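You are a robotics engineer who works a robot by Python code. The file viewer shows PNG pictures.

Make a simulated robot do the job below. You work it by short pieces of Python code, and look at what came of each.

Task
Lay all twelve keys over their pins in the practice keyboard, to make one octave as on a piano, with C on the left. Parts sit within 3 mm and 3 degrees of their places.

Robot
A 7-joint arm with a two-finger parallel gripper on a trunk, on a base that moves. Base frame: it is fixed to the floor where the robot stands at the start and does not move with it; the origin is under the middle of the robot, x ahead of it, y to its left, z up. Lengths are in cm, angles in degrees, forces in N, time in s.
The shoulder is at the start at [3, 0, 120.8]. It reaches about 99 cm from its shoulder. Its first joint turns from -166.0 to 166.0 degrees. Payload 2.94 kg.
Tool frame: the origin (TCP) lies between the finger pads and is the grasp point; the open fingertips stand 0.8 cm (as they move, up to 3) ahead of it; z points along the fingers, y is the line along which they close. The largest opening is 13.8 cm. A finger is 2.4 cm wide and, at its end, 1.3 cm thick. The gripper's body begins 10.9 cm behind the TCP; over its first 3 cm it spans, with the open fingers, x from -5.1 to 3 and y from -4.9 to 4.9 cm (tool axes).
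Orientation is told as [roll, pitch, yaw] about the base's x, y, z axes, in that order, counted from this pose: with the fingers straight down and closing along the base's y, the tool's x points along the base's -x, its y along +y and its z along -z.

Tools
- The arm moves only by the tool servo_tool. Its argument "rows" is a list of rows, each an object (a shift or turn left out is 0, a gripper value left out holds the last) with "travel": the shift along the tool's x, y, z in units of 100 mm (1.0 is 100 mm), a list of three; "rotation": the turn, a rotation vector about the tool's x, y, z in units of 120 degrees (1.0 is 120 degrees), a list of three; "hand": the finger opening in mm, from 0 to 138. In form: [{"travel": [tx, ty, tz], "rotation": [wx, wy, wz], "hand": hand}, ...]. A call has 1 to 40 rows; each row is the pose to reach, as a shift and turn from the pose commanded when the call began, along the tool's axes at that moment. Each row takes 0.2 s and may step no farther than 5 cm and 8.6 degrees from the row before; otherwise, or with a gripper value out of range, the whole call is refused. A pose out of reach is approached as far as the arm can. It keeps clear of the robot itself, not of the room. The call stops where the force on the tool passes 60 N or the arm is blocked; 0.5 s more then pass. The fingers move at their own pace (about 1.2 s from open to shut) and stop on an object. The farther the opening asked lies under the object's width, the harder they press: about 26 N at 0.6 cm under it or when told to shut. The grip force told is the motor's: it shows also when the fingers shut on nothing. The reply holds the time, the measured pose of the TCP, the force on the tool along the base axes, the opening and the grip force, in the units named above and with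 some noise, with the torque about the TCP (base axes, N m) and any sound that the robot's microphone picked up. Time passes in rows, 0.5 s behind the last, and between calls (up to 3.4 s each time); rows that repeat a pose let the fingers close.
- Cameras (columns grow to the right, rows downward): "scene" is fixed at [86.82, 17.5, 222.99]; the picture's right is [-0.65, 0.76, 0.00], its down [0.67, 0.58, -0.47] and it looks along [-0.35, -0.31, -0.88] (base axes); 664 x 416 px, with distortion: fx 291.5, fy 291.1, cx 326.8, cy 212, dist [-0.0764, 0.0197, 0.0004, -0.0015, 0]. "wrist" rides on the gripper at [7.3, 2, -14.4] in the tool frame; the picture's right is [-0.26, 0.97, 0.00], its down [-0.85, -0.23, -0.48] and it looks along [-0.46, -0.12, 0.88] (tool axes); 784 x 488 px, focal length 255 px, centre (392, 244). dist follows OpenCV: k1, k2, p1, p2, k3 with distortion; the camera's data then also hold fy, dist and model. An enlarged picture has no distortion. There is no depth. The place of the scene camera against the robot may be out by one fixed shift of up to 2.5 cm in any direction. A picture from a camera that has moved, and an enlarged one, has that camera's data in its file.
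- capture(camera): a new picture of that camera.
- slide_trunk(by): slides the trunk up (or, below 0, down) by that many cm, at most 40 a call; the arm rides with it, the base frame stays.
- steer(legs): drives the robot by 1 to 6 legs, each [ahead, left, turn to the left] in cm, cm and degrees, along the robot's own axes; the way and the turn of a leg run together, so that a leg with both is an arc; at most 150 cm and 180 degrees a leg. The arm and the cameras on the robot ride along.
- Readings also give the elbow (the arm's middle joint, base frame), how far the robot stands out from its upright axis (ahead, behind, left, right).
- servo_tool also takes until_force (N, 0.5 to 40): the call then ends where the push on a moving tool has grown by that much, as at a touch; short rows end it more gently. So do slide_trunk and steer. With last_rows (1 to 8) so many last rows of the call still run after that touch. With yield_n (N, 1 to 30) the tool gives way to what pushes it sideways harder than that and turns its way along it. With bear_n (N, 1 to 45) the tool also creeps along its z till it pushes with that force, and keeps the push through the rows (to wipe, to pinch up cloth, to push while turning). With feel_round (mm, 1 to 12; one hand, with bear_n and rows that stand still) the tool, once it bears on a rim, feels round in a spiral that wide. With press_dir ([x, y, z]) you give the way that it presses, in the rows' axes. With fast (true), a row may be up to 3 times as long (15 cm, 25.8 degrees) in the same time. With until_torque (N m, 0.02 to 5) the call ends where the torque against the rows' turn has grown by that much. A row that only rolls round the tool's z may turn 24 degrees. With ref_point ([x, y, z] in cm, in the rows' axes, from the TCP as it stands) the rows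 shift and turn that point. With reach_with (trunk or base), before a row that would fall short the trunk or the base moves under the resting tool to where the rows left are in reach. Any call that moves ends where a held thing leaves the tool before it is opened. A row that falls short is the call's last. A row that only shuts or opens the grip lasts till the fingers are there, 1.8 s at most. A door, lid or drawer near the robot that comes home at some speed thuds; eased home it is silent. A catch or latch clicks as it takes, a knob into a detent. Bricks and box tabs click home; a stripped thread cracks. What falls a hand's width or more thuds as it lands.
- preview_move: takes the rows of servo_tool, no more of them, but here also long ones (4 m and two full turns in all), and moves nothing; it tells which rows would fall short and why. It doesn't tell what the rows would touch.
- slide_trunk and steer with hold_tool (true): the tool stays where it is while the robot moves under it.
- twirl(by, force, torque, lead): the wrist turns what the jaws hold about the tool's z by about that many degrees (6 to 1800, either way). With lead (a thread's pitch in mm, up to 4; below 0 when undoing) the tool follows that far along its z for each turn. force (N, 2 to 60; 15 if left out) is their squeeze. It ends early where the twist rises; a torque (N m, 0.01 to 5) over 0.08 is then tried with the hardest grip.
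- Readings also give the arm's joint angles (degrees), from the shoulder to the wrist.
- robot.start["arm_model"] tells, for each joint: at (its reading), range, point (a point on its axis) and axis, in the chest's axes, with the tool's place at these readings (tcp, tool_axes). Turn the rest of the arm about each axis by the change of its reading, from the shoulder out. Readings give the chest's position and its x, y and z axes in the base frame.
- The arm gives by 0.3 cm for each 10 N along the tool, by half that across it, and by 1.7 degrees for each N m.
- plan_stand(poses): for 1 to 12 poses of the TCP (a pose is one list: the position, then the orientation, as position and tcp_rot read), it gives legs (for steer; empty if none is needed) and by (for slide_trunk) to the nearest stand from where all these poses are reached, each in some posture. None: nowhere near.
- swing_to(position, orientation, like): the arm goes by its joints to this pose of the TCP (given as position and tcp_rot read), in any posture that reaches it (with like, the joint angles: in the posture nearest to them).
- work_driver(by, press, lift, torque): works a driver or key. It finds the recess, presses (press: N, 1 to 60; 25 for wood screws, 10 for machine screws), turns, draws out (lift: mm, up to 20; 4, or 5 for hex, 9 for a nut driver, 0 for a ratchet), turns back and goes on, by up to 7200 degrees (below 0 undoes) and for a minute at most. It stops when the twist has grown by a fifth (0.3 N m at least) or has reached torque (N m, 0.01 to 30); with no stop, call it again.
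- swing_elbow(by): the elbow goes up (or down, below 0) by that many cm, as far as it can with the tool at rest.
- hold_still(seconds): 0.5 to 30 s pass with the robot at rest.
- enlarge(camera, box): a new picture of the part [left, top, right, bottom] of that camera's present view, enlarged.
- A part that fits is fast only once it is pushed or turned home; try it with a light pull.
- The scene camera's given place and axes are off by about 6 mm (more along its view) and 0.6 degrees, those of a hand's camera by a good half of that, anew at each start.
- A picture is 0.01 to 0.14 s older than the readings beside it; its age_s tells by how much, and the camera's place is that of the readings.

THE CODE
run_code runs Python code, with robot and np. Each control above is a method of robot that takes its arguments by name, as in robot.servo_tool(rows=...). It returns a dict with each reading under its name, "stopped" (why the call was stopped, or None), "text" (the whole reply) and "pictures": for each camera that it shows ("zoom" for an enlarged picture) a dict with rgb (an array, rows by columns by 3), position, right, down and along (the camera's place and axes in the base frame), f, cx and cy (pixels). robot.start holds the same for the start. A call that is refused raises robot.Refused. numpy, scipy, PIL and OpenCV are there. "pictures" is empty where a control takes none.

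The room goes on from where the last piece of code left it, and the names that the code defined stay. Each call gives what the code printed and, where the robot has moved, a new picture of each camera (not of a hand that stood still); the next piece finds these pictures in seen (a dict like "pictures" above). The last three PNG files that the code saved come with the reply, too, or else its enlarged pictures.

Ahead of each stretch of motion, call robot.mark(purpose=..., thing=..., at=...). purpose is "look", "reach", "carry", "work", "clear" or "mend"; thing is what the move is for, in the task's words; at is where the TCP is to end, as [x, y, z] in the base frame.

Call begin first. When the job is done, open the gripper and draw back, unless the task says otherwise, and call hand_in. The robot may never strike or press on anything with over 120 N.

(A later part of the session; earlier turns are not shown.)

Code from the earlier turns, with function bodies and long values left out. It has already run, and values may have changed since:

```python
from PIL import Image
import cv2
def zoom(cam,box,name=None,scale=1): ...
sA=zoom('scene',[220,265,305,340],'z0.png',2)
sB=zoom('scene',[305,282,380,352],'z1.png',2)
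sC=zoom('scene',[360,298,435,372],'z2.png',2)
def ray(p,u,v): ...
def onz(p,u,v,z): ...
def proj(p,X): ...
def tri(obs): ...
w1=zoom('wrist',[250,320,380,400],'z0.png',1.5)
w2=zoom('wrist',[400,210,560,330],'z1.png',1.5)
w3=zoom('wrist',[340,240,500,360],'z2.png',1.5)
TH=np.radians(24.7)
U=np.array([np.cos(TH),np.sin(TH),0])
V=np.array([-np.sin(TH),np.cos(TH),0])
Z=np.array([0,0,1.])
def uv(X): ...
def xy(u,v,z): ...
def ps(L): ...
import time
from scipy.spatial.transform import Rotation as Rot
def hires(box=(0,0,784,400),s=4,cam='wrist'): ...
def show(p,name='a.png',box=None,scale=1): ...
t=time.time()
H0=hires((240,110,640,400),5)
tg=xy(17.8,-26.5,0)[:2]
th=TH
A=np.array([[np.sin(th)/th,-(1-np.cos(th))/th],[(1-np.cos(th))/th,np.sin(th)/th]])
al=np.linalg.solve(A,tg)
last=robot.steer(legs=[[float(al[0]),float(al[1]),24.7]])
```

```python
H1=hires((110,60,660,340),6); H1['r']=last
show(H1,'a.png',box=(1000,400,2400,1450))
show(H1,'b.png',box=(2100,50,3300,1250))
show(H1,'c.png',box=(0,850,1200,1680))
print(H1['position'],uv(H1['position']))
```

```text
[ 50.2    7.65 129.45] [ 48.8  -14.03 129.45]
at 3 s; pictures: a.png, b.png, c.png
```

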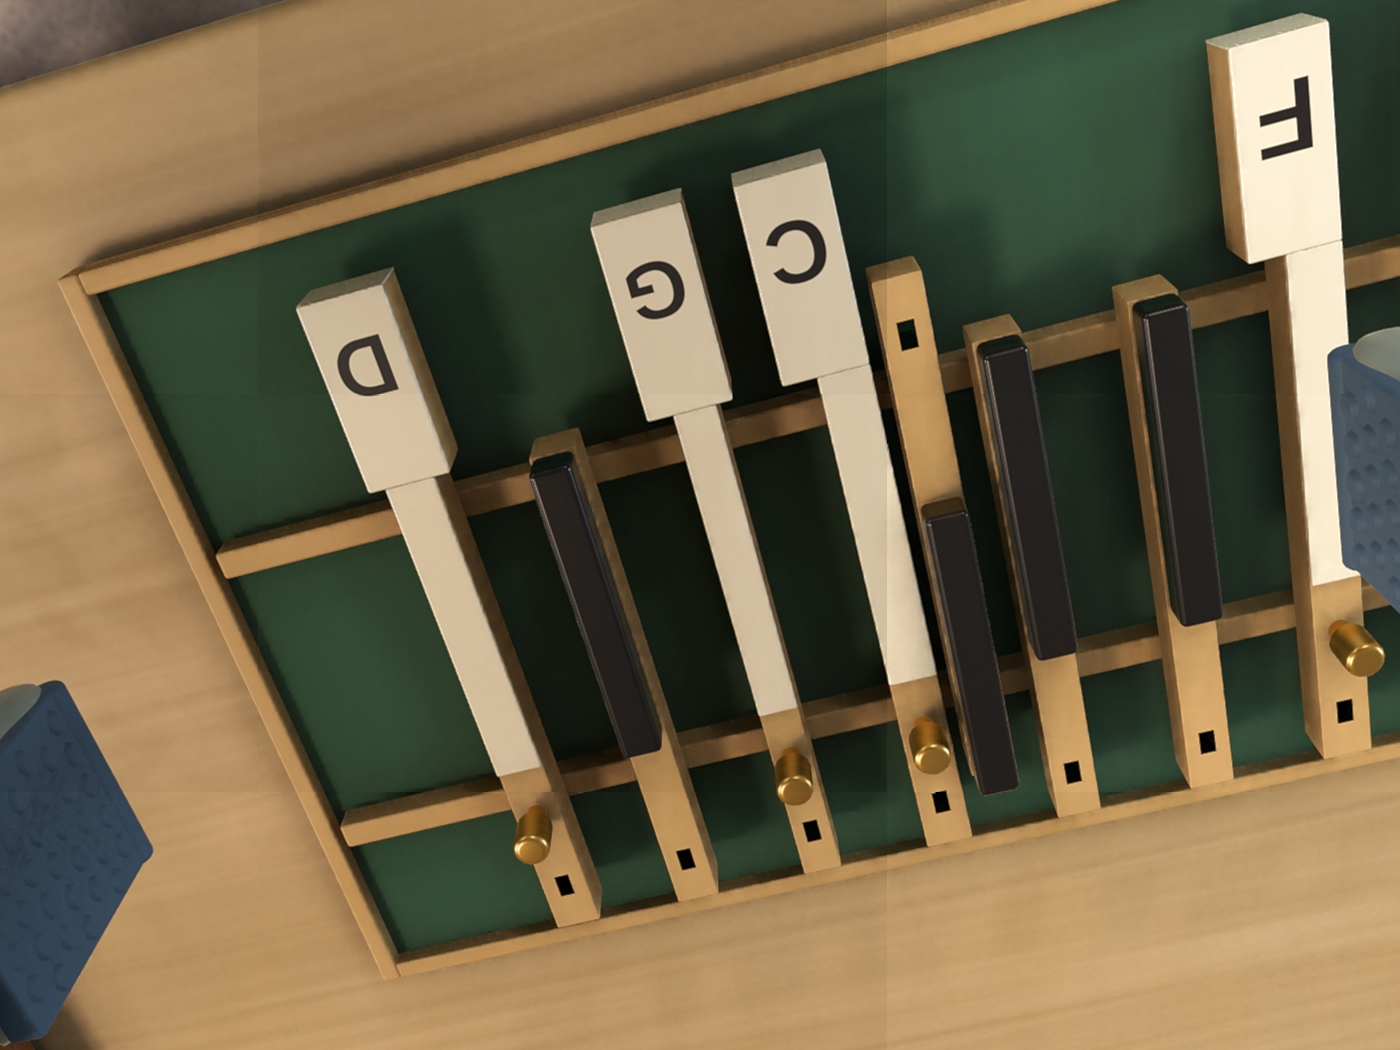

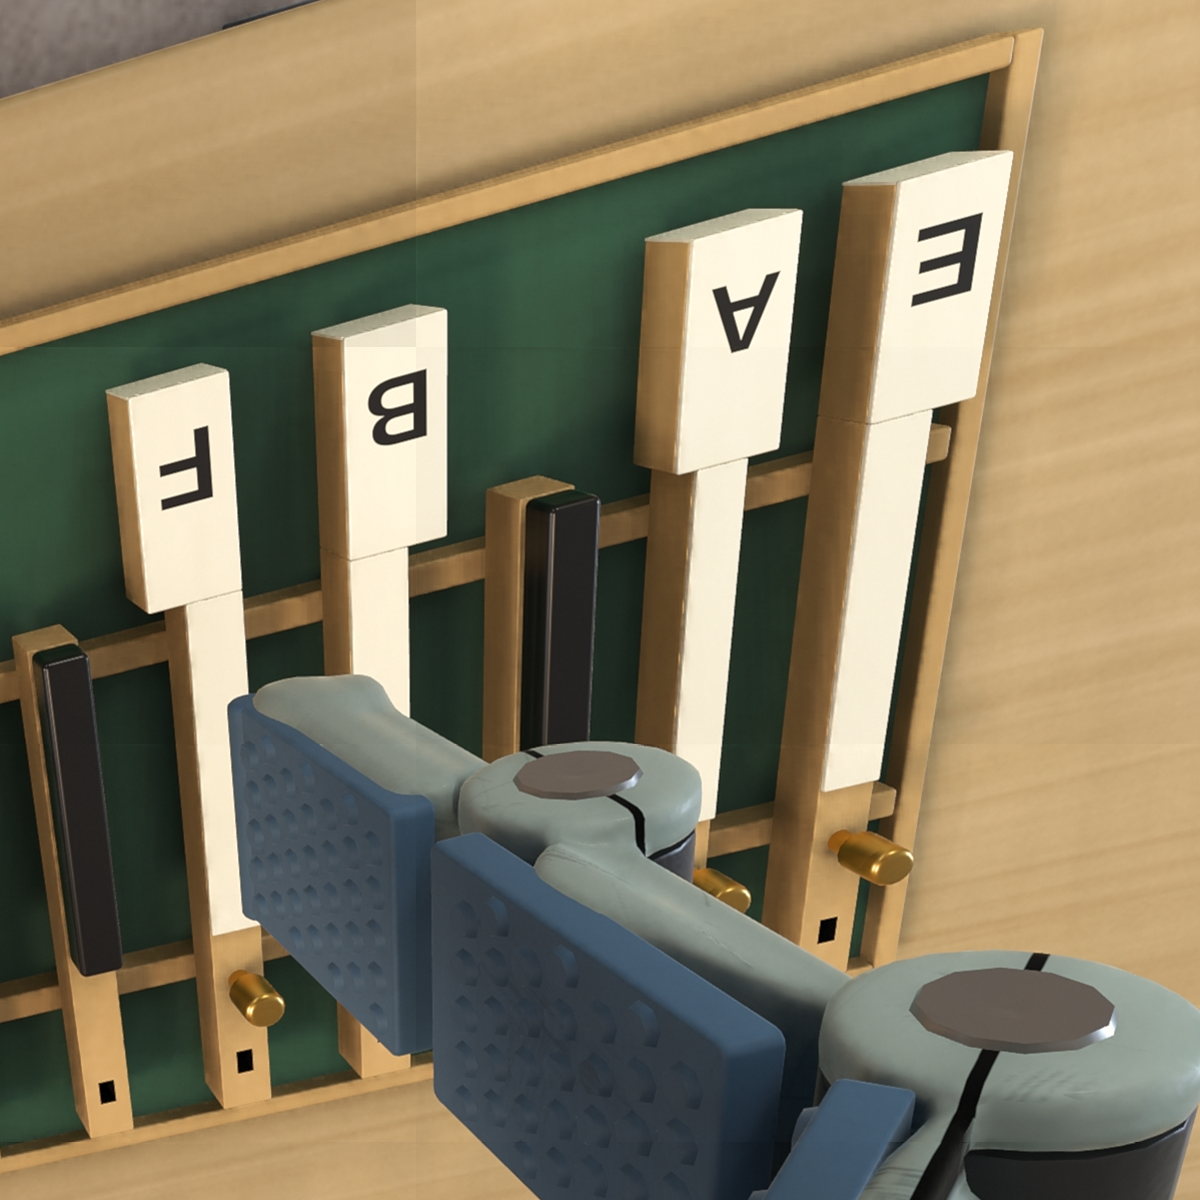

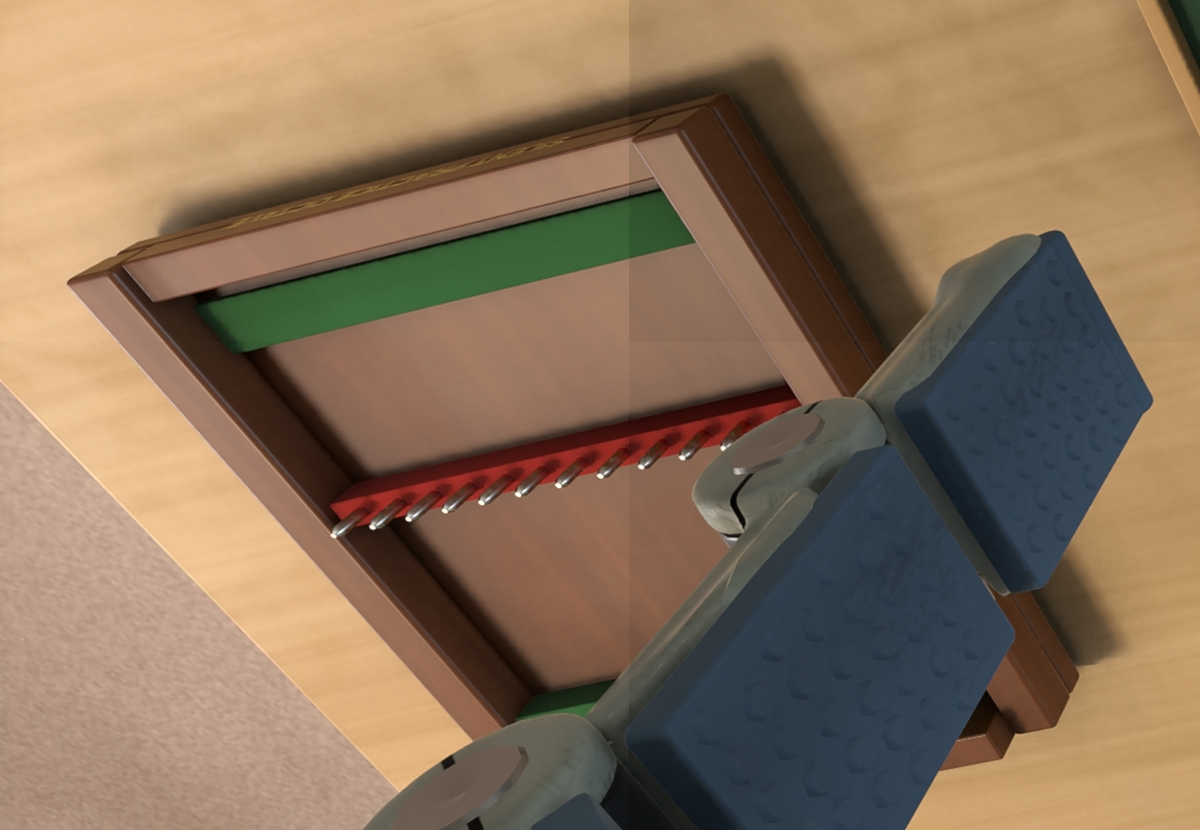

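```python
a=lambda x,y:(H1,x+1000,y+400); b=lambda x,y:(H1,x+2100,y+50); c=lambda x,y:(H1,x,y+850)
W3=lambda x,y:(w3,x/1.5,y/1.5); W2=lambda x,y:(w2,x/1.5,y/1.5); W1=lambda x,y:(w1,x/1.5,y/1.5)
SB=lambda x,y:(sB,x/2,y/2); SC=lambda x,y:(sC,x/2,y/2); SA=lambda x,y:(sA,x/2,y/2)
pts={'D slot':[a(564,885),W3(642,635),SB(437,578)],
'G slot':[a(812,831),W3(826,537),SB(640,646)],
'C slot':[a(941,802),W3(925,484),SB(744,681)],
'k1 slot':[a(686,860),W3(732,588),SB(538,612)],
'k2 slot':[a(907,334),W3(735,194),SB(885,312)],
'k3 slot':[a(1073,772),W3(1029,427),SB(850,715)],
'k4 slot':[a(1207,741),W3(1137,368),SB(956,751)],
'D knob':[a(530,850),W3(604,640),SB(458,496)],
'G knob':[a(795,791),W3(795,536),SB(662,565)],
'C knob':[a(933,760),W3(899,480),SB(767,599)],
'F knob':[a(1364,660),W2(875,476),SB(1086,704)],
'D head FR top':[a(297,309),W3(271,343),SB(554,79)],
'D head FL top':[a(384,285),W3(323,310),SB(608,95)],
'D head FL bot':[a(393,268),W3(326,276)],
'D head BR top':[a(370,492),W3(373,437),SB(517,206)],
'F head FR top':[a(1230,48),W2(534,109),SB(1130,258)],
'F head FR bot':[a(1206,40),W2(516,82)],
'D rear R':[a(558,926),W3(648,662),SB(408,616)],
'k4 top rear R':[a(1183,625),W2(703,497),SB(978,612)],
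'k4 top rear L':[a(1222,617),W2(731,484),SB(1004,620)],
'k4 rear R':[a(1190,789),W2(776,587),SB(927,793)],
'k4 front bot R':[a(1113,287),W2(524,265)],
'fr FL top':[c(680,130),W1(553,233),SA(978,181)],
'fr FL bot':[c(725,94),W1(578,153)],
'fr FR top':[c(68,283),W1(54,546),SA(551,42)],
'red2':[c(723,448),W1(716,514),SA(803,370)],
'red3':[c(682,458),W1(680,535),SA(772,358)],
'red5':[c(600,477),W1(607,572),SA(709,337)],
}
for k,o in pts.items():
    X,e=tri(o[:2]); X3,e3=tri(o); print(k.ljust(15),uv(X),e,uv(X3),e3)
```

```text
D slot          [ 74.57 -25.13  90.13] [0.09, 0.09] [ 74.66 -25.24  89.99] [0.06, 0.14, 0.12]
G slot          [ 74.55 -17.2   90.25] [0.06, 0.06] [ 74.78 -17.36  89.95] [0.11, 0.14, 0.18]
C slot          [ 74.49 -13.21  90.34] [0.06, 0.06] [ 74.83 -13.37  89.92] [0.16, 0.14, 0.22]
k1 slot         [ 74.64 -21.21  90.14] [0.07, 0.07] [ 74.73 -21.32  90.01] [0.06, 0.13, 0.14]
k2 slot         [ 60.21 -11.37  90.66] [0.1, 0.1] [ 60.62 -11.47  89.9 ] [0.26, 0.16, 0.13]
k3 slot         [74.49 -9.22 90.34] [0.05, 0.05] [74.84 -9.35 89.91] [0.18, 0.14, 0.25]
k4 slot         [74.43 -5.26 90.39] [0.05, 0.05] [74.89 -5.36 89.85] [0.23, 0.14, 0.28]
D knob          [ 71.85 -25.13  92.1 ] [0.12, 0.12] [ 71.93 -25.23  91.98] [0.08, 0.17, 0.1]
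G knob          [ 71.84 -17.2   92.17] [0.07, 0.07] [ 72.08 -17.35  91.86] [0.11, 0.13, 0.16]
C knob          [ 71.81 -13.2   92.24] [0.06, 0.06] [ 72.11 -13.35  91.86] [0.15, 0.14, 0.2]
F knob          [71.68 -1.32 92.39] [0.05, 0.05] [72.2  -1.37 91.79] [0.28, 0.15, 0.34]
D head FR top   [ 55.58 -26.15  90.52] [0.15, 0.15] [ 55.71 -26.21  90.28] [0.23, 0.09, 0.14]
D head FL top   [ 55.51 -23.77  90.8 ] [0.09, 0.09] [ 55.73 -23.94  90.32] [0.19, 0.1, 0.12]
D head FL bot   [ 55.48 -23.79  89.09] [0.14, 0.14] [ 55.48 -23.79  89.09] [0.14, 0.14]
D head BR top   [ 60.62 -26.11  90.67] [0.11, 0.11] [ 60.84 -26.25  90.29] [0.19, 0.09, 0.12]
F head FR top   [55.51 -2.86 91.07] [0.09, 0.09] [55.96 -2.8  90.09] [0.37, 0.16, 0.25]
F head FR bot   [55.49 -2.88 89.27] [0.1, 0.1] [55.49 -2.88 89.27] [0.1, 0.1]
D rear R        [ 76.11 -25.88  89.95] [0.04, 0.04] [ 76.18 -25.95  89.86] [0.03, 0.07, 0.07]
k4 top rear R   [69.76 -5.75 91.67] [0.09, 0.09] [70.23 -5.81 91.07] [0.23, 0.15, 0.2]
k4 top rear L   [69.6  -4.8  91.98] [0.05, 0.05] [70.22 -4.83 91.2 ] [0.28, 0.14, 0.23]
k4 rear R       [76.1  -5.88 90.21] [0.06, 0.06] [76.53 -6.01 89.72] [0.23, 0.17, 0.32]
k4 front bot R  [60.83 -5.86 89.21] [0.08, 0.08] [60.83 -5.86 89.21] [0.08, 0.08]
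fr FL top       [ 58.21 -45.99  89.89] [0.16, 0.16] [ 58.12 -45.72  90.15] [0.2, 0.14, 0.06]
fr FL bot       [ 58.13 -46.02  87.44] [0.19, 0.19] [ 58.13 -46.02  87.44] [0.19, 0.19]
fr FR top       [ 57.79 -66.07  89.97] [0.25, 0.25] [ 57.66 -65.64  90.27] [0.25, 0.26, 0.03]
red2            [ 67.94 -50.28  90.49] [0.21, 0.21] [ 67.73 -49.91  90.81] [0.23, 0.2, 0.04]
red3            [ 67.94 -51.7   90.49] [0.22, 0.22] [ 67.68 -51.28  90.87] [0.23, 0.23, 0.02]
red5            [ 68.07 -54.91  90.16] [0.24, 0.24] [ 67.62 -54.13  90.82] [0.27, 0.27, 0.04]
at 3 s; pictures: none, as the robot has not moved
```

```python
R0=np.diag([-1.,1,-1])
def Rtool(rpy): return Rot.from_euler('xyz',rpy,degrees=True).as_matrix()@R0
Muv=np.stack([U,V,Z],1)   # bench -> base
cmd={'p':np.array(last['position'],float),'R':Rtool([0,0,24.6]),'yaw':24.6,'hand':138.}
LOG=[]
def mkrows(P,Rs,Hs):
    rows=[]
    for p,R,h in zip(P,Rs,Hs):
        d={'travel':[float(x) for x in cmd['R'].T@(p-cmd['p'])/10],'rotation':[float(x) for x in Rot.from_matrix(cmd['R'].T@R).as_rotvec(degrees=True)/120]}
        if h is not None: d['hand']=float(h)
        rows.append(d)
    return rows
def plan(wps,yaw=None,hand=None,vmax=4.2,acc=1.6,rp=(0,0),rnd=3.0,span=(0,1),hspan=(0,0.8),nmin=2):
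    # waypoints in bench coordinates, corners rounded, eased at both ends
    W=[cmd['p']]+[xy(*w) for w in wps]; C=[W[0]]
    for i in range(1,len(W)-1):
        a_,b_=W[i-1]-W[i],W[i+1]-W[i]; la,lb=np.linalg.norm(a_),np.linalg.norm(b_)
        ra,rb=min(rnd,la*0.5),min(rnd,lb*0.5)
        for t in np.linspace(0,1,12): C.append(W[i]+(1-t)**2*a_/la*ra+t**2*b_/lb*rb)
    C.append(W[-1]); C=np.array(C); s=np.r_[0,np.cumsum(np.linalg.norm(np.diff(C,axis=0),axis=1))]; L=max(s[-1],1e-6)
    y1=cmd['yaw'] if yaw is None else yaw; dy=abs(y1-cmd['yaw'])
    if dy>1: vmax=min(vmax,8.0*L*(span[1]-span[0])/dy)
    vp=min(vmax,np.sqrt(L*acc)); ta=vp/acc; T=L/vp+ta; n=max(nmin,int(np.ceil(T))); t=np.arange(1,n+1)/n*T
    d=np.where(t<ta,0.5*acc*t**2,np.where(t>T-ta,L-0.5*acc*(T-t)**2,vp*(t-ta/2)))
    P=np.stack([np.interp(d,s,C[:,k]) for k in range(3)],1); f=np.clip((d/L-span[0])/(span[1]-span[0]),0,1)
    rp0=np.array(cmd.get('rp',(0,0)),float); rp=np.array(rp,float)
    Rs=[Rtool([*(rp0+(rp-rp0)*k),cmd['yaw']+(y1-cmd['yaw'])*k]) for k in f]
    Hs=[None if hand is None or k<hspan[0] else hand for k in d/L]
    return P,Rs,Hs,y1,rp
def go(wps,yaw=None,hand=None,kw={},quiet=False,**k):
    global last
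    P,Rs,Hs,y1,rp=plan(wps,yaw,hand,**k)
    last=robot.servo_tool(rows=mkrows(P,Rs,Hs),**kw)
    cmd.update(p=P[-1],R=Rs[-1],yaw=y1,rp=rp)
    if hand is not None: cmd['hand']=hand
    if last['stopped']:
        print('STOPPED',last['stopped']); cmd['p']=np.array(last['position'],float)
    rep(len(P)); return last
def rep(n=0):
    LOG.append((dict(cmd),{k:v for k,v in last.items() if k!='pictures'}))
    print(n,'t',last['clock'],'cmd',uv(cmd['p']),round(cmd['yaw'],2),'meas',uv(last['position']),last['tcp_rot'],'F',last['wrist_force'],'T',last['wrist_torque'],'w',last['width'],last['grip_force'])
def mark(p,t,w): robot.mark(purpose=p,thing=t,at=[round(float(x),2) for x in xy(*w)])
for tgt in [(66.5,14.5,93),(70,-64,93),(66.2,-25.2,99)]:
    r=robot.preview_move(rows=mkrows([xy(*tgt)],[cmd['R']],[None])); print(r['text'])
mark('reach','key D',(66.2,-25.2,92.6))
go([(66.2,-25.2,98.5)],yaw=24.3,hand=24); print(last['text'])
H2=hires((200,60,600,380),5); H2['r']=last; H2['cmd']=dict(cmd)
show(H2,'a.png',scale=0.7)
```

```text
every row is in reach
every row is in reach
every row is in reach
8 t 4.8 cmd [ 66.2 -25.2  98.5] 24.3 meas [ 66.25 -25.35  98.49] [0.1, -0.1, 24.5] F [0.1, -0.8, 0.4] T [-0.01, -0.03, 0.02] w 2.39 0.0
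clock: 4.8
position: [70.78, 4.65, 98.49]
tcp_rot: [0.1, -0.1, 24.5]
wrist_force: [0.1, -0.8, 0.4]
wrist_torque: [-0.01, -0.03, 0.02]
width: 2.39
grip_force: 0.0
joint angles: [-12.3, 30.0, -12.9, 111.0, 10.2, 40.0, -6.6]
elbow: [47.08, -3.86, 150.44]
joints allow a turn about the tool's z of: [220.0, -220.0]
trunk travel left (down, up): [-42.8, 2.6]
robot x, y, heading: [27.49, -17.38, 24.6]
stands out: [53.7, 28.3, 28.3, 28.3]
chest position: [27.24, -16.97, 120.84]
chest axes: [[0.9089, 0.4171, 0.0001], [-0.4171, 0.9089, 0.0], [-0.0001, 0.0, 1.0]]
at 5 s; pictures: scene, wrist, a.png
```

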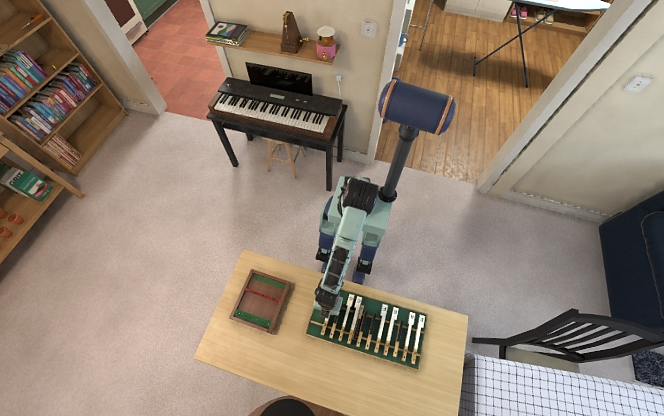

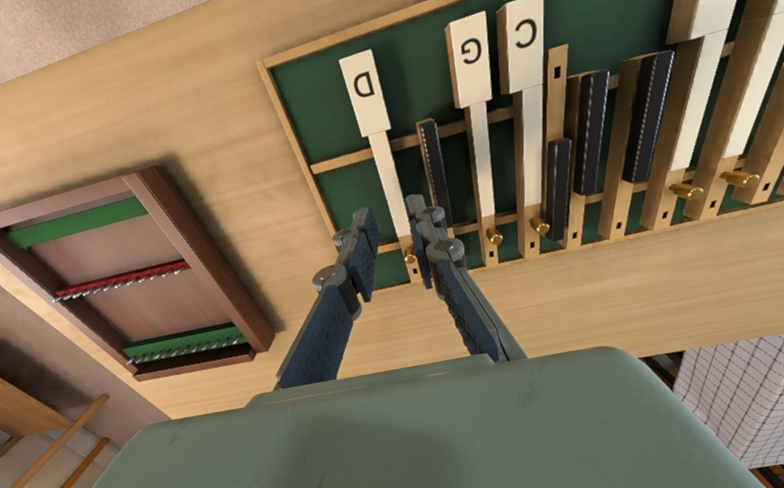

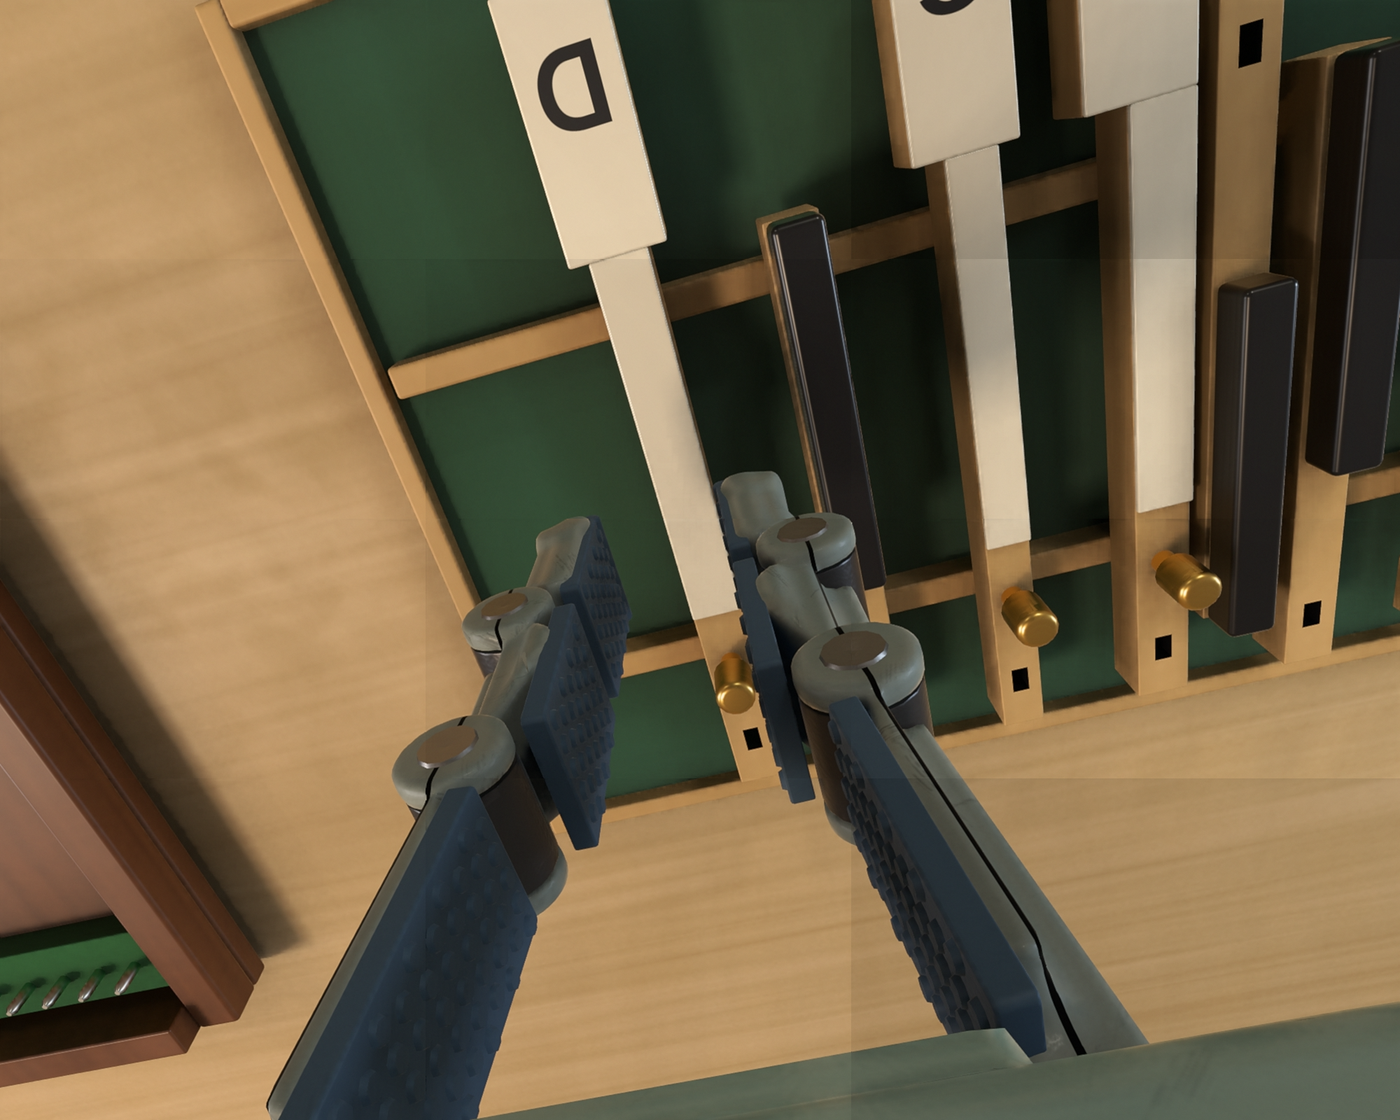

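```python
H2=hires((0,0,784,400),5); H2['r']=last; H2['cmd']=dict(cmd)
show(H2,'a.png',box=(0,800,1450,1950))
show(H2,'b.png',box=(1620,930,2280,1380),scale=2)
for H in (H0,H1,H2):
    r=H.get('r',robot.start); R=Rtool(r['tcp_rot'])
    print(R.T@(H['position']-r['position']),[np.round(R.T@H[k],4).tolist() for k in ('right','down','along')])
```

```text
[  7.2    1.94 -14.39] [[-0.2598, 0.9657, 0.0013], [-0.8493, -0.2279, -0.4762], [-0.4595, -0.1248, 0.8793]]
[  7.14   1.99 -14.46] [[-0.2594, 0.9658, 0.0004], [-0.8493, -0.2279, -0.4761], [-0.4597, -0.1239, 0.8793]]
[  7.25   1.97 -14.31] [[-0.2596, 0.9657, 0.0001], [-0.8495, -0.2283, -0.4757], [-0.4594, -0.1236, 0.8796]]
at 5 s; pictures: a.png, b.png
```

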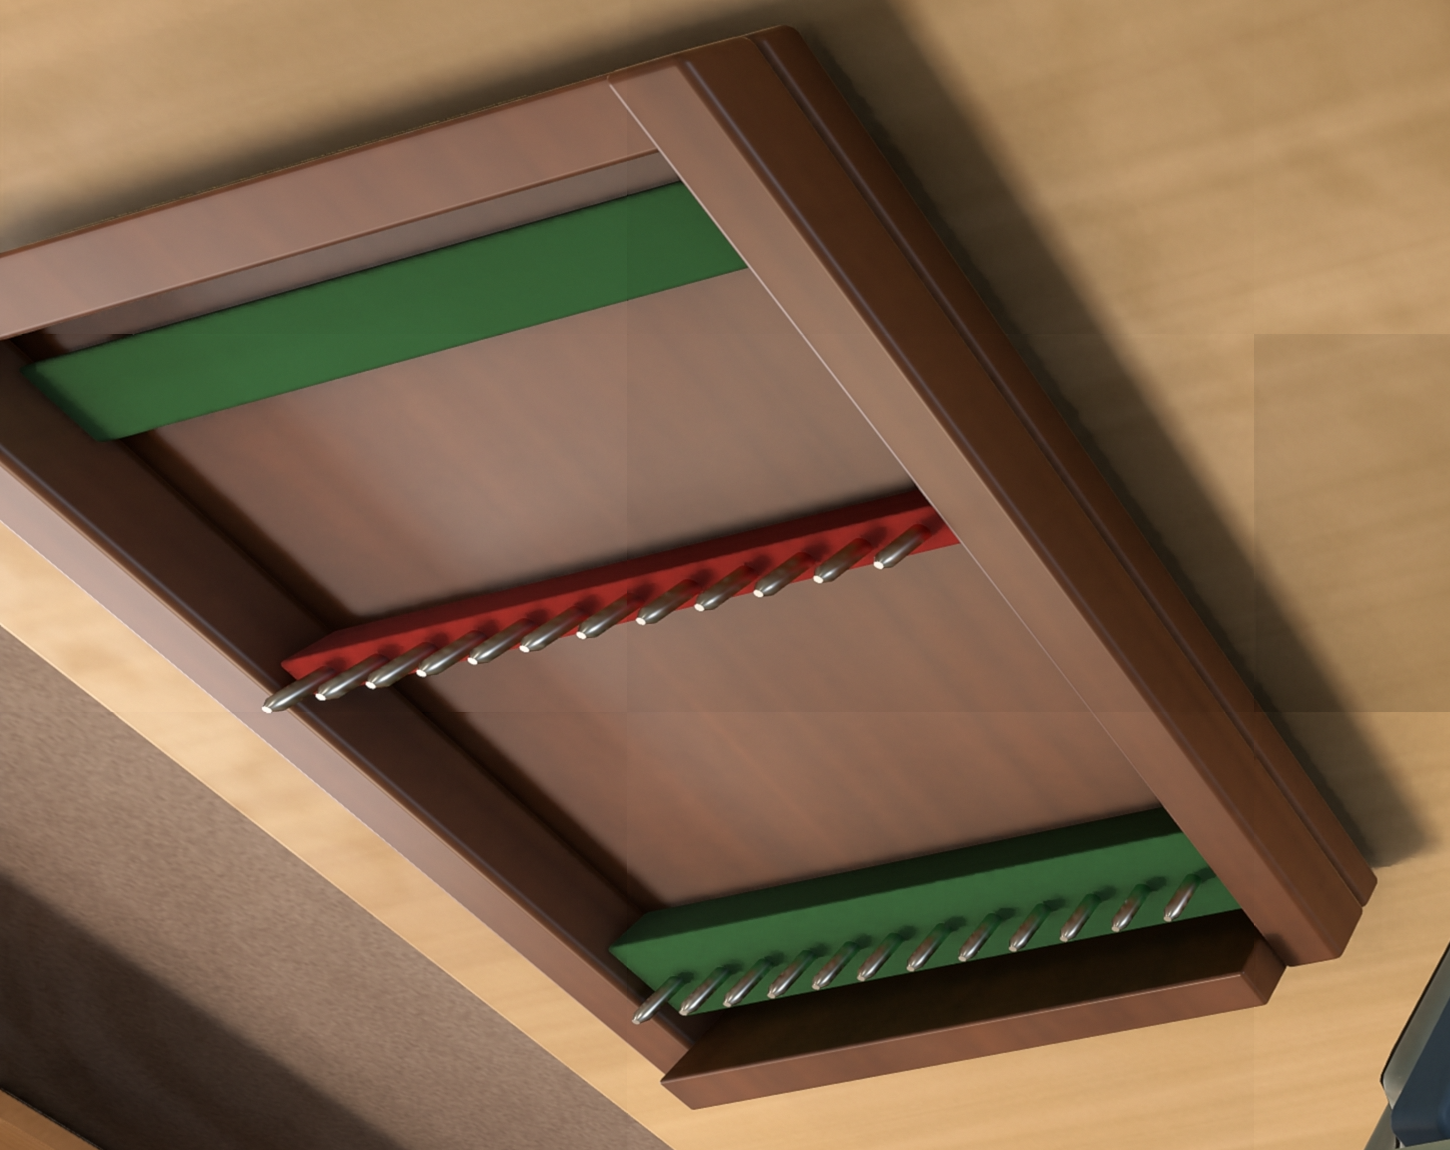

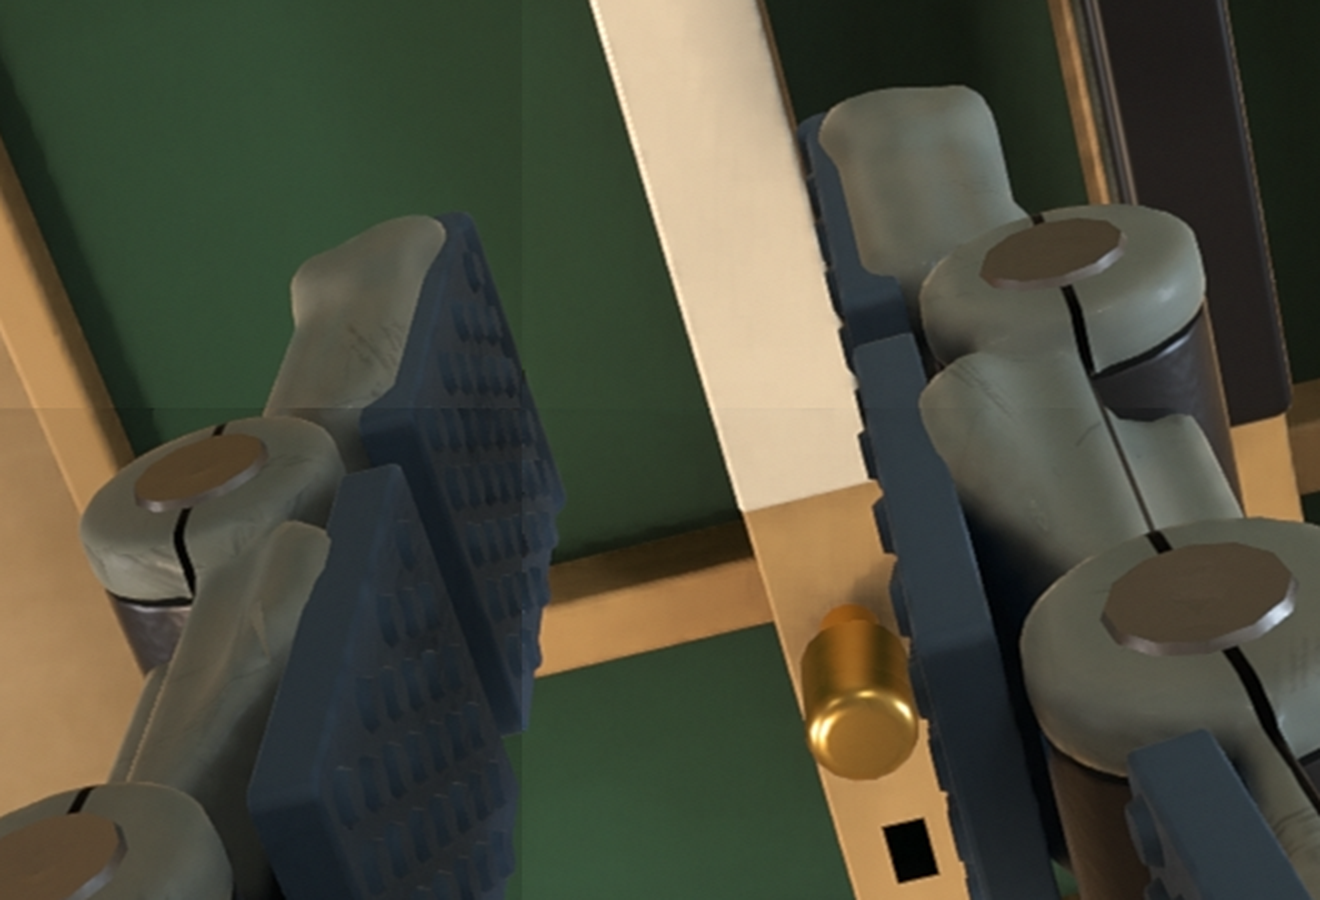

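```python
from scipy.optimize import least_squares
from scipy import ndimage as ndi
def darkc(p,u,v,r):
    u0,v0=int(round(u))-r,int(round(v))-r
    if u0<0 or v0<0: return None
    g=p['rgb'][v0:v0+2*r+1,u0:u0+2*r+1,0].astype(float)
    if g.shape!=(2*r+1,2*r+1): return None
    hi=np.percentile(g,80); lo=g.min(); lab,n=ndi.label(g<(hi+lo)/2)
    best=None
    for i in range(1,n+1):
        m=lab==i
        if m[0].any() or m[-1].any() or m[:,0].any() or m[:,-1].any() or m.sum()<20: continue
        w=np.clip((hi-g)/(hi-lo),0,1)*ndi.binary_dilation(m,iterations=1); w=np.clip((w-0.2)/0.6,0,1)
        cy,cx=ndi.center_of_mass(w); d=np.hypot(cx-r,cy-r)
        if best is None or d<best[0]: best=(d,cx+u0+0.5,cy+v0+0.5,m.sum())
    return best
views={'H0':H0,'H1':H1,'H2':H2,'sA':sA,'sB':sB,'sC':sC}
slot0={'D':(74.66,-25.24),'k1':(74.73,-21.32),'G':(74.78,-17.36),'C':(74.83,-13.37),'k2':(60.62,-11.47),'k3':(74.84,-9.35),'k4':(74.89,-5.36),'F':(74.9,-1.37),'B':(74.95,2.6),'k5':(75,6.6),'A':(75.05,10.6),'E':(75.1,14.6)}
OBS=[]
skip={('H0','k5'),('H0','A'),('H0','E'),('H0','B'),('H0','F'),('H1','B'),('H1','k5'),('H1','A'),('H2','A'),('H2','E'),('sB','B')}
for k,(u_,v_) in slot0.items():
    for n,p in views.items():
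        if (n,k) in skip or n=='sA': continue
        q=proj(p,xy(u_,v_,89.9)); r_=darkc(p,q[0],q[1],22 if n[0]=='s' else (70 if (n,k)==('H2','k2') else 45))
        if r_: OBS.append((n,k+'s',r_[1],r_[2])); print(k,n,np.array(r_[1:3])-q,r_[3],end=' | ')
    print()
red2=[(879,565),(818,579),(759,593),(699,607),(641,621),(581,635),(525,648),(472,660),(422,672),(371,684),(320,696),(267,709)]
grn2=[(1168,917),(1116,927),(1065,937),(1014,946),(963,956),(912,966),(862,976),(817,985),(773,993),(729,1002),(684,1011),(637,1020)]
redS=[(835,380),(803,369),(771,358),(740,347),(708,337),(677,326),(647,315),(618,305),(590,295),(562,285),(533,275),(502,265)]
grnS=[(729,643),(696,631),(663,620),(631,608),(599,596),(566,585),(534,573),(505,563),(475,552),(446,541),(417,531),(386,520)]
def brightc(p,u,v,r):
    u0,v0=int(round(u))-r,int(round(v))-r
    g=p['rgb'][v0:v0+2*r+1,u0:u0+2*r+1].astype(float).min(2)
    w=np.clip(g-(g.max()*0.7+np.median(g)*0.3),0,None); cy,cx=ndi.center_of_mass(w); return cx+u0+0.5,cy+v0+0.5
for i in range(12):
    OBS.append(('H2',f'r{i}',*brightc(H2,red2[i][0],red2[i][1]+800,7))); OBS.append(('H2',f'g{i}',grn2[i][0]+.5,grn2[i][1]+800.5))
    OBS.append(('sA',f'r{i}',*brightc(sA,redS[i][0]/2,redS[i][1]/2,3))); OBS.append(('sA',f'g{i}',*brightc(sA,grnS[i][0]/2,grnS[i][1]/2,3)))
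def camR(p): 
    M=np.stack([p['right'],p['down'],p['along']],1); u_,_,vt=np.linalg.svd(M); return u_@vt
def adj(p,d,fs=0):
    R=camR(p); R2=R@Rot.from_rotvec(np.radians(d[:3])).as_matrix()
    q={k:v for k,v in p.items()}; q.update(position=p['position']+R@d[3:6],right=R2[:,0],down=R2[:,1],along=R2[:,2],f=p['f']*(1+fs)); return q
def bundle(OBS,sp=0.02,sr=0.02,sf=1e-5):
    names=sorted({o[1] for o in OBS}); names=[n for n in names if len({o[0][0]+(o[0] if o[0][0]=='H' else '') for o in OBS if o[1]==n})>1]
    O=[o for o in OBS if o[1] in names]; hv=sorted({o[0] for o in O if o[0][0]=='H'})
    X0=np.array([tri([(views[o[0]],o[2],o[3]) for o in O if o[1]==n])[0] for n in names])
    grp={n:([names.index(o[1]) for o in O if o[0]==n],np.array([o[2:] for o in O if o[0]==n])) for n in {o[0] for o in O}}
    nb=14+6*len(hv)
    def res(x):
        X=x[nb:].reshape(-1,3); out=[]
        for n,(ix,q) in grp.items():
            p=adj(views[n],x[:6]+x[14+6*hv.index(n):20+6*hv.index(n)],x[12]) if n[0]=='H' else adj(views[n],x[6:12],x[13])
            out.append((proj(p,X[ix])-q).ravel()/0.5)
        out+= [x[:3]/0.35,x[3:6]/0.3,x[6:9]/0.6,x[9:12]/1.5,x[12:14]/sf,(x[14:nb].reshape(-1,6)/([sr]*3+[sp]*3)).ravel()]
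        return np.concatenate(out)
    s=least_squares(res,np.r_[np.zeros(nb),X0.ravel()],loss='soft_l1')
    x=s.x; print('cost',s.cost,'rms',np.sqrt(np.mean(s.fun[:2*len(O)]**2))*0.5,'wrist',x[:6],'scene',x[6:12],'fs',x[12:14]*100); print(x[14:nb].reshape(-1,6))
    return x,dict(zip(names,x[nb:].reshape(-1,3)))
x,PT=bundle(OBS)
for k in PT: print(k,uv(PT[k]))
_=bundle(OBS,0.05,0.05,0.01)
```

```text
D H0 [4.06 2.41] 92 | D H1 [0.14 0.13] 256 | D H2 [9.74 5.24] 603 | D sB [-0.99 -1.35] 62 | 
k1 H0 [3.75 2.52] 99 | k1 H1 [ 0.7  -0.61] 262 | k1 H2 [-5.3  1.8] 201 | k1 sB [-1.8  -0.99] 62 | 
G H0 [4.1  1.88] 104 | G H1 [ 2.57 -2.24] 270 | G H2 [23.61 -1.14] 681 | G sB [-1.97 -0.77] 62 | G sC [-1.93 -0.8 ] 53 | 
C H0 [3.86 1.44] 117 | C H1 [ 3.74 -3.81] 286 | C H2 [31.32 -5.09] 737 | C sB [-2.43 -0.67] 65 | C sC [-2.42 -0.76] 53 | 
k2 H0 [2.56 4.19] 174 | k2 H1 [ 1.56 -8.97] 482 | k2 sB [-1.12  1.24] 56 | k2 sC [-1.21  1.02] 46 | 
k3 H0 [3.74 1.99] 126 | k3 H1 [ 4.13 -3.98] 293 | k3 sB [-3.42 -0.23] 66 | k3 sC [-3.36 -0.4 ] 54 | 
k4 H0 [3.76 1.55] 137 | k4 H1 [ 5.52 -5.54] 307 | k4 sB [-3.89 -0.03] 68 | k4 sC [-3.79 -0.26] 59 | 
F H1 [ 7.14 -6.11] 318 | F sC [-4.36  0.35] 57 | 
B sC [-4.46  0.48] 60 | 
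k5 sC [-3.02 -6.88] 57 | 
A sC [-5.51  0.62] 59 | 
E H1 [ 14.61 -13.3 ] 363 | E sC [-6.07  0.63] 62 | 
cost 43.23066621153441 rms 1.3842768710942321 wrist [-0.51 -0.05  0.61  0.16 -0.13 -0.08] scene [ 0.42 -0.07 -0.35  0.41  0.54  0.15] fs [-0.  0.]
[[-0.    0.    0.    0.    0.   -0.  ]
 [ 0.   -0.   -0.   -0.01 -0.01  0.  ]
 [-0.    0.    0.    0.    0.    0.  ]]
Cs [ 74.21 -13.25  91.33]
Ds [ 74.05 -24.89  91.32]
Es [74.5  14.08 91.41]
Fs [74.33 -1.54 91.37]
Gs [ 74.17 -17.15  91.33]
g0 [ 78.06 -48.24  91.69]
g1 [ 78.01 -49.63  91.7 ]
g10 [ 77.67 -61.78  91.73]
g11 [ 77.64 -63.19  91.71]
g2 [ 77.97 -51.01  91.71]
g3 [ 77.93 -52.41  91.69]
g4 [ 77.88 -53.81  91.7 ]
g5 [ 77.85 -55.26  91.69]
g6 [ 77.81 -56.65  91.7 ]
g7 [ 77.78 -57.93  91.71]
g8 [ 77.75 -59.22  91.69]
g9 [ 77.74 -60.53  91.68]
k1s [ 74.16 -21.11  91.25]
k2s [ 60.28 -11.33  91.39]
k3s [74.25 -9.35 91.34]
k4s [74.3  -5.44 91.35]
r0 [ 67.35 -47.95  91.74]
r1 [ 67.31 -49.34  91.76]
r10 [ 66.99 -61.51  91.77]
r11 [ 66.94 -62.88  91.79]
r2 [ 67.27 -50.71  91.78]
r3 [ 67.24 -52.14  91.76]
r4 [ 67.19 -53.52  91.77]
r5 [ 67.16 -54.98  91.76]
r6 [ 67.12 -56.37  91.77]
r7 [ 67.09 -57.66  91.76]
r8 [ 67.06 -58.95  91.76]
r9 [ 67.02 -60.23  91.77]
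cost 41.957246145028726 rms 1.36693547735069 wrist [-0.42 -0.05  0.45  0.    0.06  0.04] scene [ 0.26 -0.17 -0.43  0.36  0.04 -0.24] fs [-0.61  0.04]
[[-0.01 -0.    0.   -0.    0.01 -0.01]
 [ 0.   -0.   -0.01 -0.   -0.01  0.01]
 [-0.    0.    0.01  0.    0.    0.  ]]
at 5 s; pictures: none, as the robot has not moved
```

```python
OBS=[o for o in OBS if o[:2]!=('H2','k1s')]
x,PT=bundle(OBS)
def Wc(p): return adj(p,x[:6])
def Sc(p): return adj(p,x[6:12])
zs=PT['Gs'][2]
for k in ['B','k5','A']:
    o=[o for o in OBS if o[:2]==('sC',k+'s')][0]; PT[k+'s']=onz(Sc(sC),o[2],o[3],zs)
for n,k in [('H2','k2'),('H2','k3'),('H2','k4'),('H2','F'),('H2','B'),('H2','k5')]:
    q=proj(Wc(views[n]),PT[k+'s']); r_=darkc(views[n],q[0],q[1],45 if k=='k2' else 30)
    if r_: OBS.append((n,k+'s',r_[1],r_[2])); print(k,n,np.array(r_[1:3])-q,r_[3])
for n,rg in (('H1',range(1,12)),('H0',range(0,5))):
    for i in rg:
        q=proj(Wc(views[n]),PT[f'r{i}']); q2=brightc(views[n],q[0],q[1],4); print(n,i,np.array(q2)-q,end=' ')
        if n=='H1': OBS.append((n,f'r{i}',*q2))
print()
_=bundle(OBS,0.05,0.05,0.01); print(uv(_[1]['Ds']))
x,PT=bundle(OBS)
for k in ['Ds','Gs','Es','k2s','r0','r11','g0','g11']: print(k,uv(PT[k]))
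# fingertips in the tool frame
CT={'position':np.array([7.2,1.97,-14.39]),'right':np.array([-0.2596,0.9657,0.0006]),'down':np.array([-0.8494,-0.228,-0.476]),'along':np.array([-0.4595,-0.1241,0.8794])}
def toolcam(H,d=None):
    q=dict(H); q.update(CT); return adj(q,x[:6] if d is None else d)
def ony(p,u,v,y):
    o,d=ray(p,u,v); return o+d*(y-o[1])/d[1]
def onx(p,u,v,y):
    o,d=ray(p,u,v); return o+d*(y-o[0])/d[0]
for d in (np.zeros(6),x[:6]):
    T1=toolcam(H1,d);T2=toolcam(H2,d)
    print('open R',ony(T1,1060,230+850,-6.9),ony(T1,1155,402+850,-6.9),'L',ony(T1,227+2100,702+50,6.9),ony(T1,243+2100,918+50,6.9))
    for zz in (1.0,2.0,2.5,3.0): print(zz,'now R',onz(T2,1620+470/2,930+213/2,zz),onz(T2,1620+566/2,930+495/2,zz),'L',onz(T2,1620+796/2,930+122/2,zz))
```

```text
cost 4.716078484075184 rms 0.08228325938511281 wrist [-0.51 -0.    0.59  0.12 -0.11 -0.07] scene [ 0.39 -0.08 -0.37  0.4   0.45  0.11] fs [-0.  0.]
[[-0.    0.    0.    0.    0.   -0.  ]
 [ 0.   -0.   -0.   -0.   -0.01  0.  ]
 [-0.    0.    0.    0.    0.    0.  ]]
k2 H2 [-4.02 -0.52] 1967
k3 H2 [-0.36 -1.1 ] 768
k4 H2 [-0.32 -1.62] 812
F H2 [-0.99 -2.14] 872
B H2 [ 2.33 -0.75] 929
k5 H2 [ 3.31 -1.36] 1030
H1 1 [-1.1  -2.32] H1 2 [-0.95 -1.78] H1 3 [-0.64 -2.05] H1 4 [-0.73 -2.05] H1 5 [-0.66 -1.99] H1 6 [-1.02 -2.19] H1 7 [-0.99 -2.31] H1 8 [-1.04 -2.4 ] H1 9 [-1.18 -2.09] H1 10 [-1.28 -2.22] H1 11 [-1.45 -2.34] H0 0 [-0.55 -2.71] H0 1 [-0.65 -2.68] H0 2 [-0.13 -3.15] H0 3 [-0.63 -2.93] H0 4 [-0.87 -3.38] 
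cost 6.347946568214718 rms 0.08615758340997536 wrist [-0.45  0.02  0.55 -0.05  0.01  0.01] scene [ 0.21 -0.32 -0.31  0.77 -0.08 -0.17] fs [-0.35  0.  ]
[[-0.01  0.01 -0.01 -0.    0.01 -0.01]
 [-0.    0.   -0.04 -0.01 -0.    0.01]
 [ 0.01 -0.01  0.08  0.01 -0.    0.  ]]
[ 74.15 -25.08  91.29]
cost 10.462951895179517 rms 0.09170476062588319 wrist [-0.55 -0.01  0.66  0.05 -0.17 -0.09] scene [ 0.29 -0.26 -0.23  0.86  0.14  0.09] fs [-0.  0.]
[[-0.01  0.01 -0.    0.    0.   -0.  ]
 [ 0.   -0.   -0.03 -0.01 -0.    0.  ]
 [ 0.   -0.    0.09  0.01  0.    0.  ]]
Ds [ 74.02 -24.97  91.3 ]
Gs [ 74.15 -17.23  91.32]
Es [74.49 14.03 91.42]
k2s [ 60.25 -11.4   91.34]
r0 [ 67.29 -48.1   91.62]
r11 [ 66.86 -63.1   91.64]
g0 [ 78.02 -48.41  91.6 ]
g11 [ 77.59 -63.43  91.58]
open R [ 1.42 -6.9   0.74] [-1.03 -6.9   0.84] L [1.64 6.9  0.41] [-0.73  6.9   0.4 ]
1.0 now R [ 2.07 -0.8   1.  ] [-0.01 -0.78  1.  ] L [2.12 1.35 1.  ]
2.0 now R [ 1.74 -0.98  2.  ] [-0.48 -0.95  2.  ] L [1.79 1.31 2.  ]
2.5 now R [ 1.57 -1.07  2.5 ] [-0.72 -1.04  2.5 ] L [1.62 1.28 2.5 ]
3.0 now R [ 1.41 -1.16  3.  ] [-0.95 -1.13  3.  ] L [1.46 1.26 3.  ]
open R [ 1.47 -6.9   0.85] [-0.99 -6.9   0.88] L [1.71 6.9  0.08] [-0.66  6.9   0.12]
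1.0 now R [ 2.1  -0.72  1.  ] [-0.   -0.72  1.  ] L [2.12 1.44 1.  ]
2.0 now R [ 1.76 -0.9   2.  ] [-0.48 -0.9   2.  ] L [1.78 1.39 2.  ]
2.5 now R [ 1.58 -0.99  2.5 ] [-0.72 -0.99  2.5 ] L [1.61 1.37 2.5 ]
3.0 now R [ 1.41 -1.08  3.  ] [-0.96 -1.08  3.  ] L [1.44 1.35 3.  ]
at 5 s; pictures: none, as the robot has not moved
```

```python
OBS=[o for o in OBS if not(o[0]=='H1' and o[1][0]=='r')]
x,PT=bundle(OBS,0.02,0.02,0.005)
for k in ['Ds','Gs','Es','k2s','r0','r11','g0','g11']: print(k,uv(PT[k]))
def Wc(p): return adj(p,x[:6],x[12])
def toolcam(H,d=None,dp=np.zeros(3)):
    q=dict(H); q.update(CT); q['position']=q['position']+dp; return adj(q,x[:6] if d is None else d,x[12])
def fres(q):
    dp=q[:3]; T1=toolcam(H1,dp=dp);T2=toolcam(H2,dp=dp); cx,cy,cz,dz,hw=q[3:8]
    o=[proj(T1,[cx,6.9+cy,cz])-(577+2100,772+50),proj(T1,[cx,-6.9-cy,cz])-(777,441+850),
       proj(T2,[cx,1.2+cy,cz+dz])-(1620+1051/2,930+250/2),proj(T2,[cx,-1.2-cy,cz+dz])-(1620+200/2,930+469/2),
       proj(T1,[hw,-6.9,.8])-(1060,1080),proj(T1,[-hw,-6.9,.8])-(1155,1252),proj(T1,[hw,6.9,.8])-(2327,752),proj(T1,[-hw,6.9,.8])-(2343,968),
       proj(T2,[hw,-1.2,.8+dz])-(1620+470/2,930+213/2),proj(T2,[-hw,-1.2,.8+dz])-(1620+566/2,930+495/2),proj(T2,[hw,1.2,.8+dz])-(1620+796/2,930+122/2)]
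    return np.concatenate(o)
s=least_squares(fres,[0,0,0,1.3,1,-2.5,2.2,1.2]); print(s.x,s.fun)
print('cam in tool',toolcam(H2,dp=s.x[:3])['position'])
show(H2,'a.png',box=(1650,0,2950,800))
```

```text
cost 7.349042479189877 rms 0.10383313979998275 wrist [-0.47  0.01  0.69 -0.05 -0.1  -0.04] scene [ 0.14 -0.14 -0.27  0.47 -0.28  0.02] fs [-0.38  0.02]
[[-0.    0.   -0.    0.    0.   -0.  ]
 [-0.   -0.   -0.02 -0.01 -0.    0.  ]
 [ 0.   -0.    0.03  0.    0.    0.  ]]
Ds [ 74.03 -25.06  91.32]
Gs [ 74.16 -17.31  91.34]
Es [74.51 14.02 91.46]
k2s [ 60.25 -11.47  91.33]
r0 [ 67.29 -48.2   91.69]
r11 [ 66.87 -63.18  91.71]
g0 [ 78.03 -48.51  91.65]
g11 [ 77.6  -63.53  91.64]
[-0.32 -0.05  0.26  1.31  1.36 -2.8   2.15  1.2 ] [-0.88 -3.03  0.92  4.4   0.23 -1.09  0.56 -0.11  1.69  3.29  0.57  3.49 -1.13 -2.16 -0.18 -4.64 -1.11 -1.27 -0.09  2.31 -0.58  0.13]
cam in tool [  7.     1.9  -14.13]
at 5 s; pictures: a.png
```

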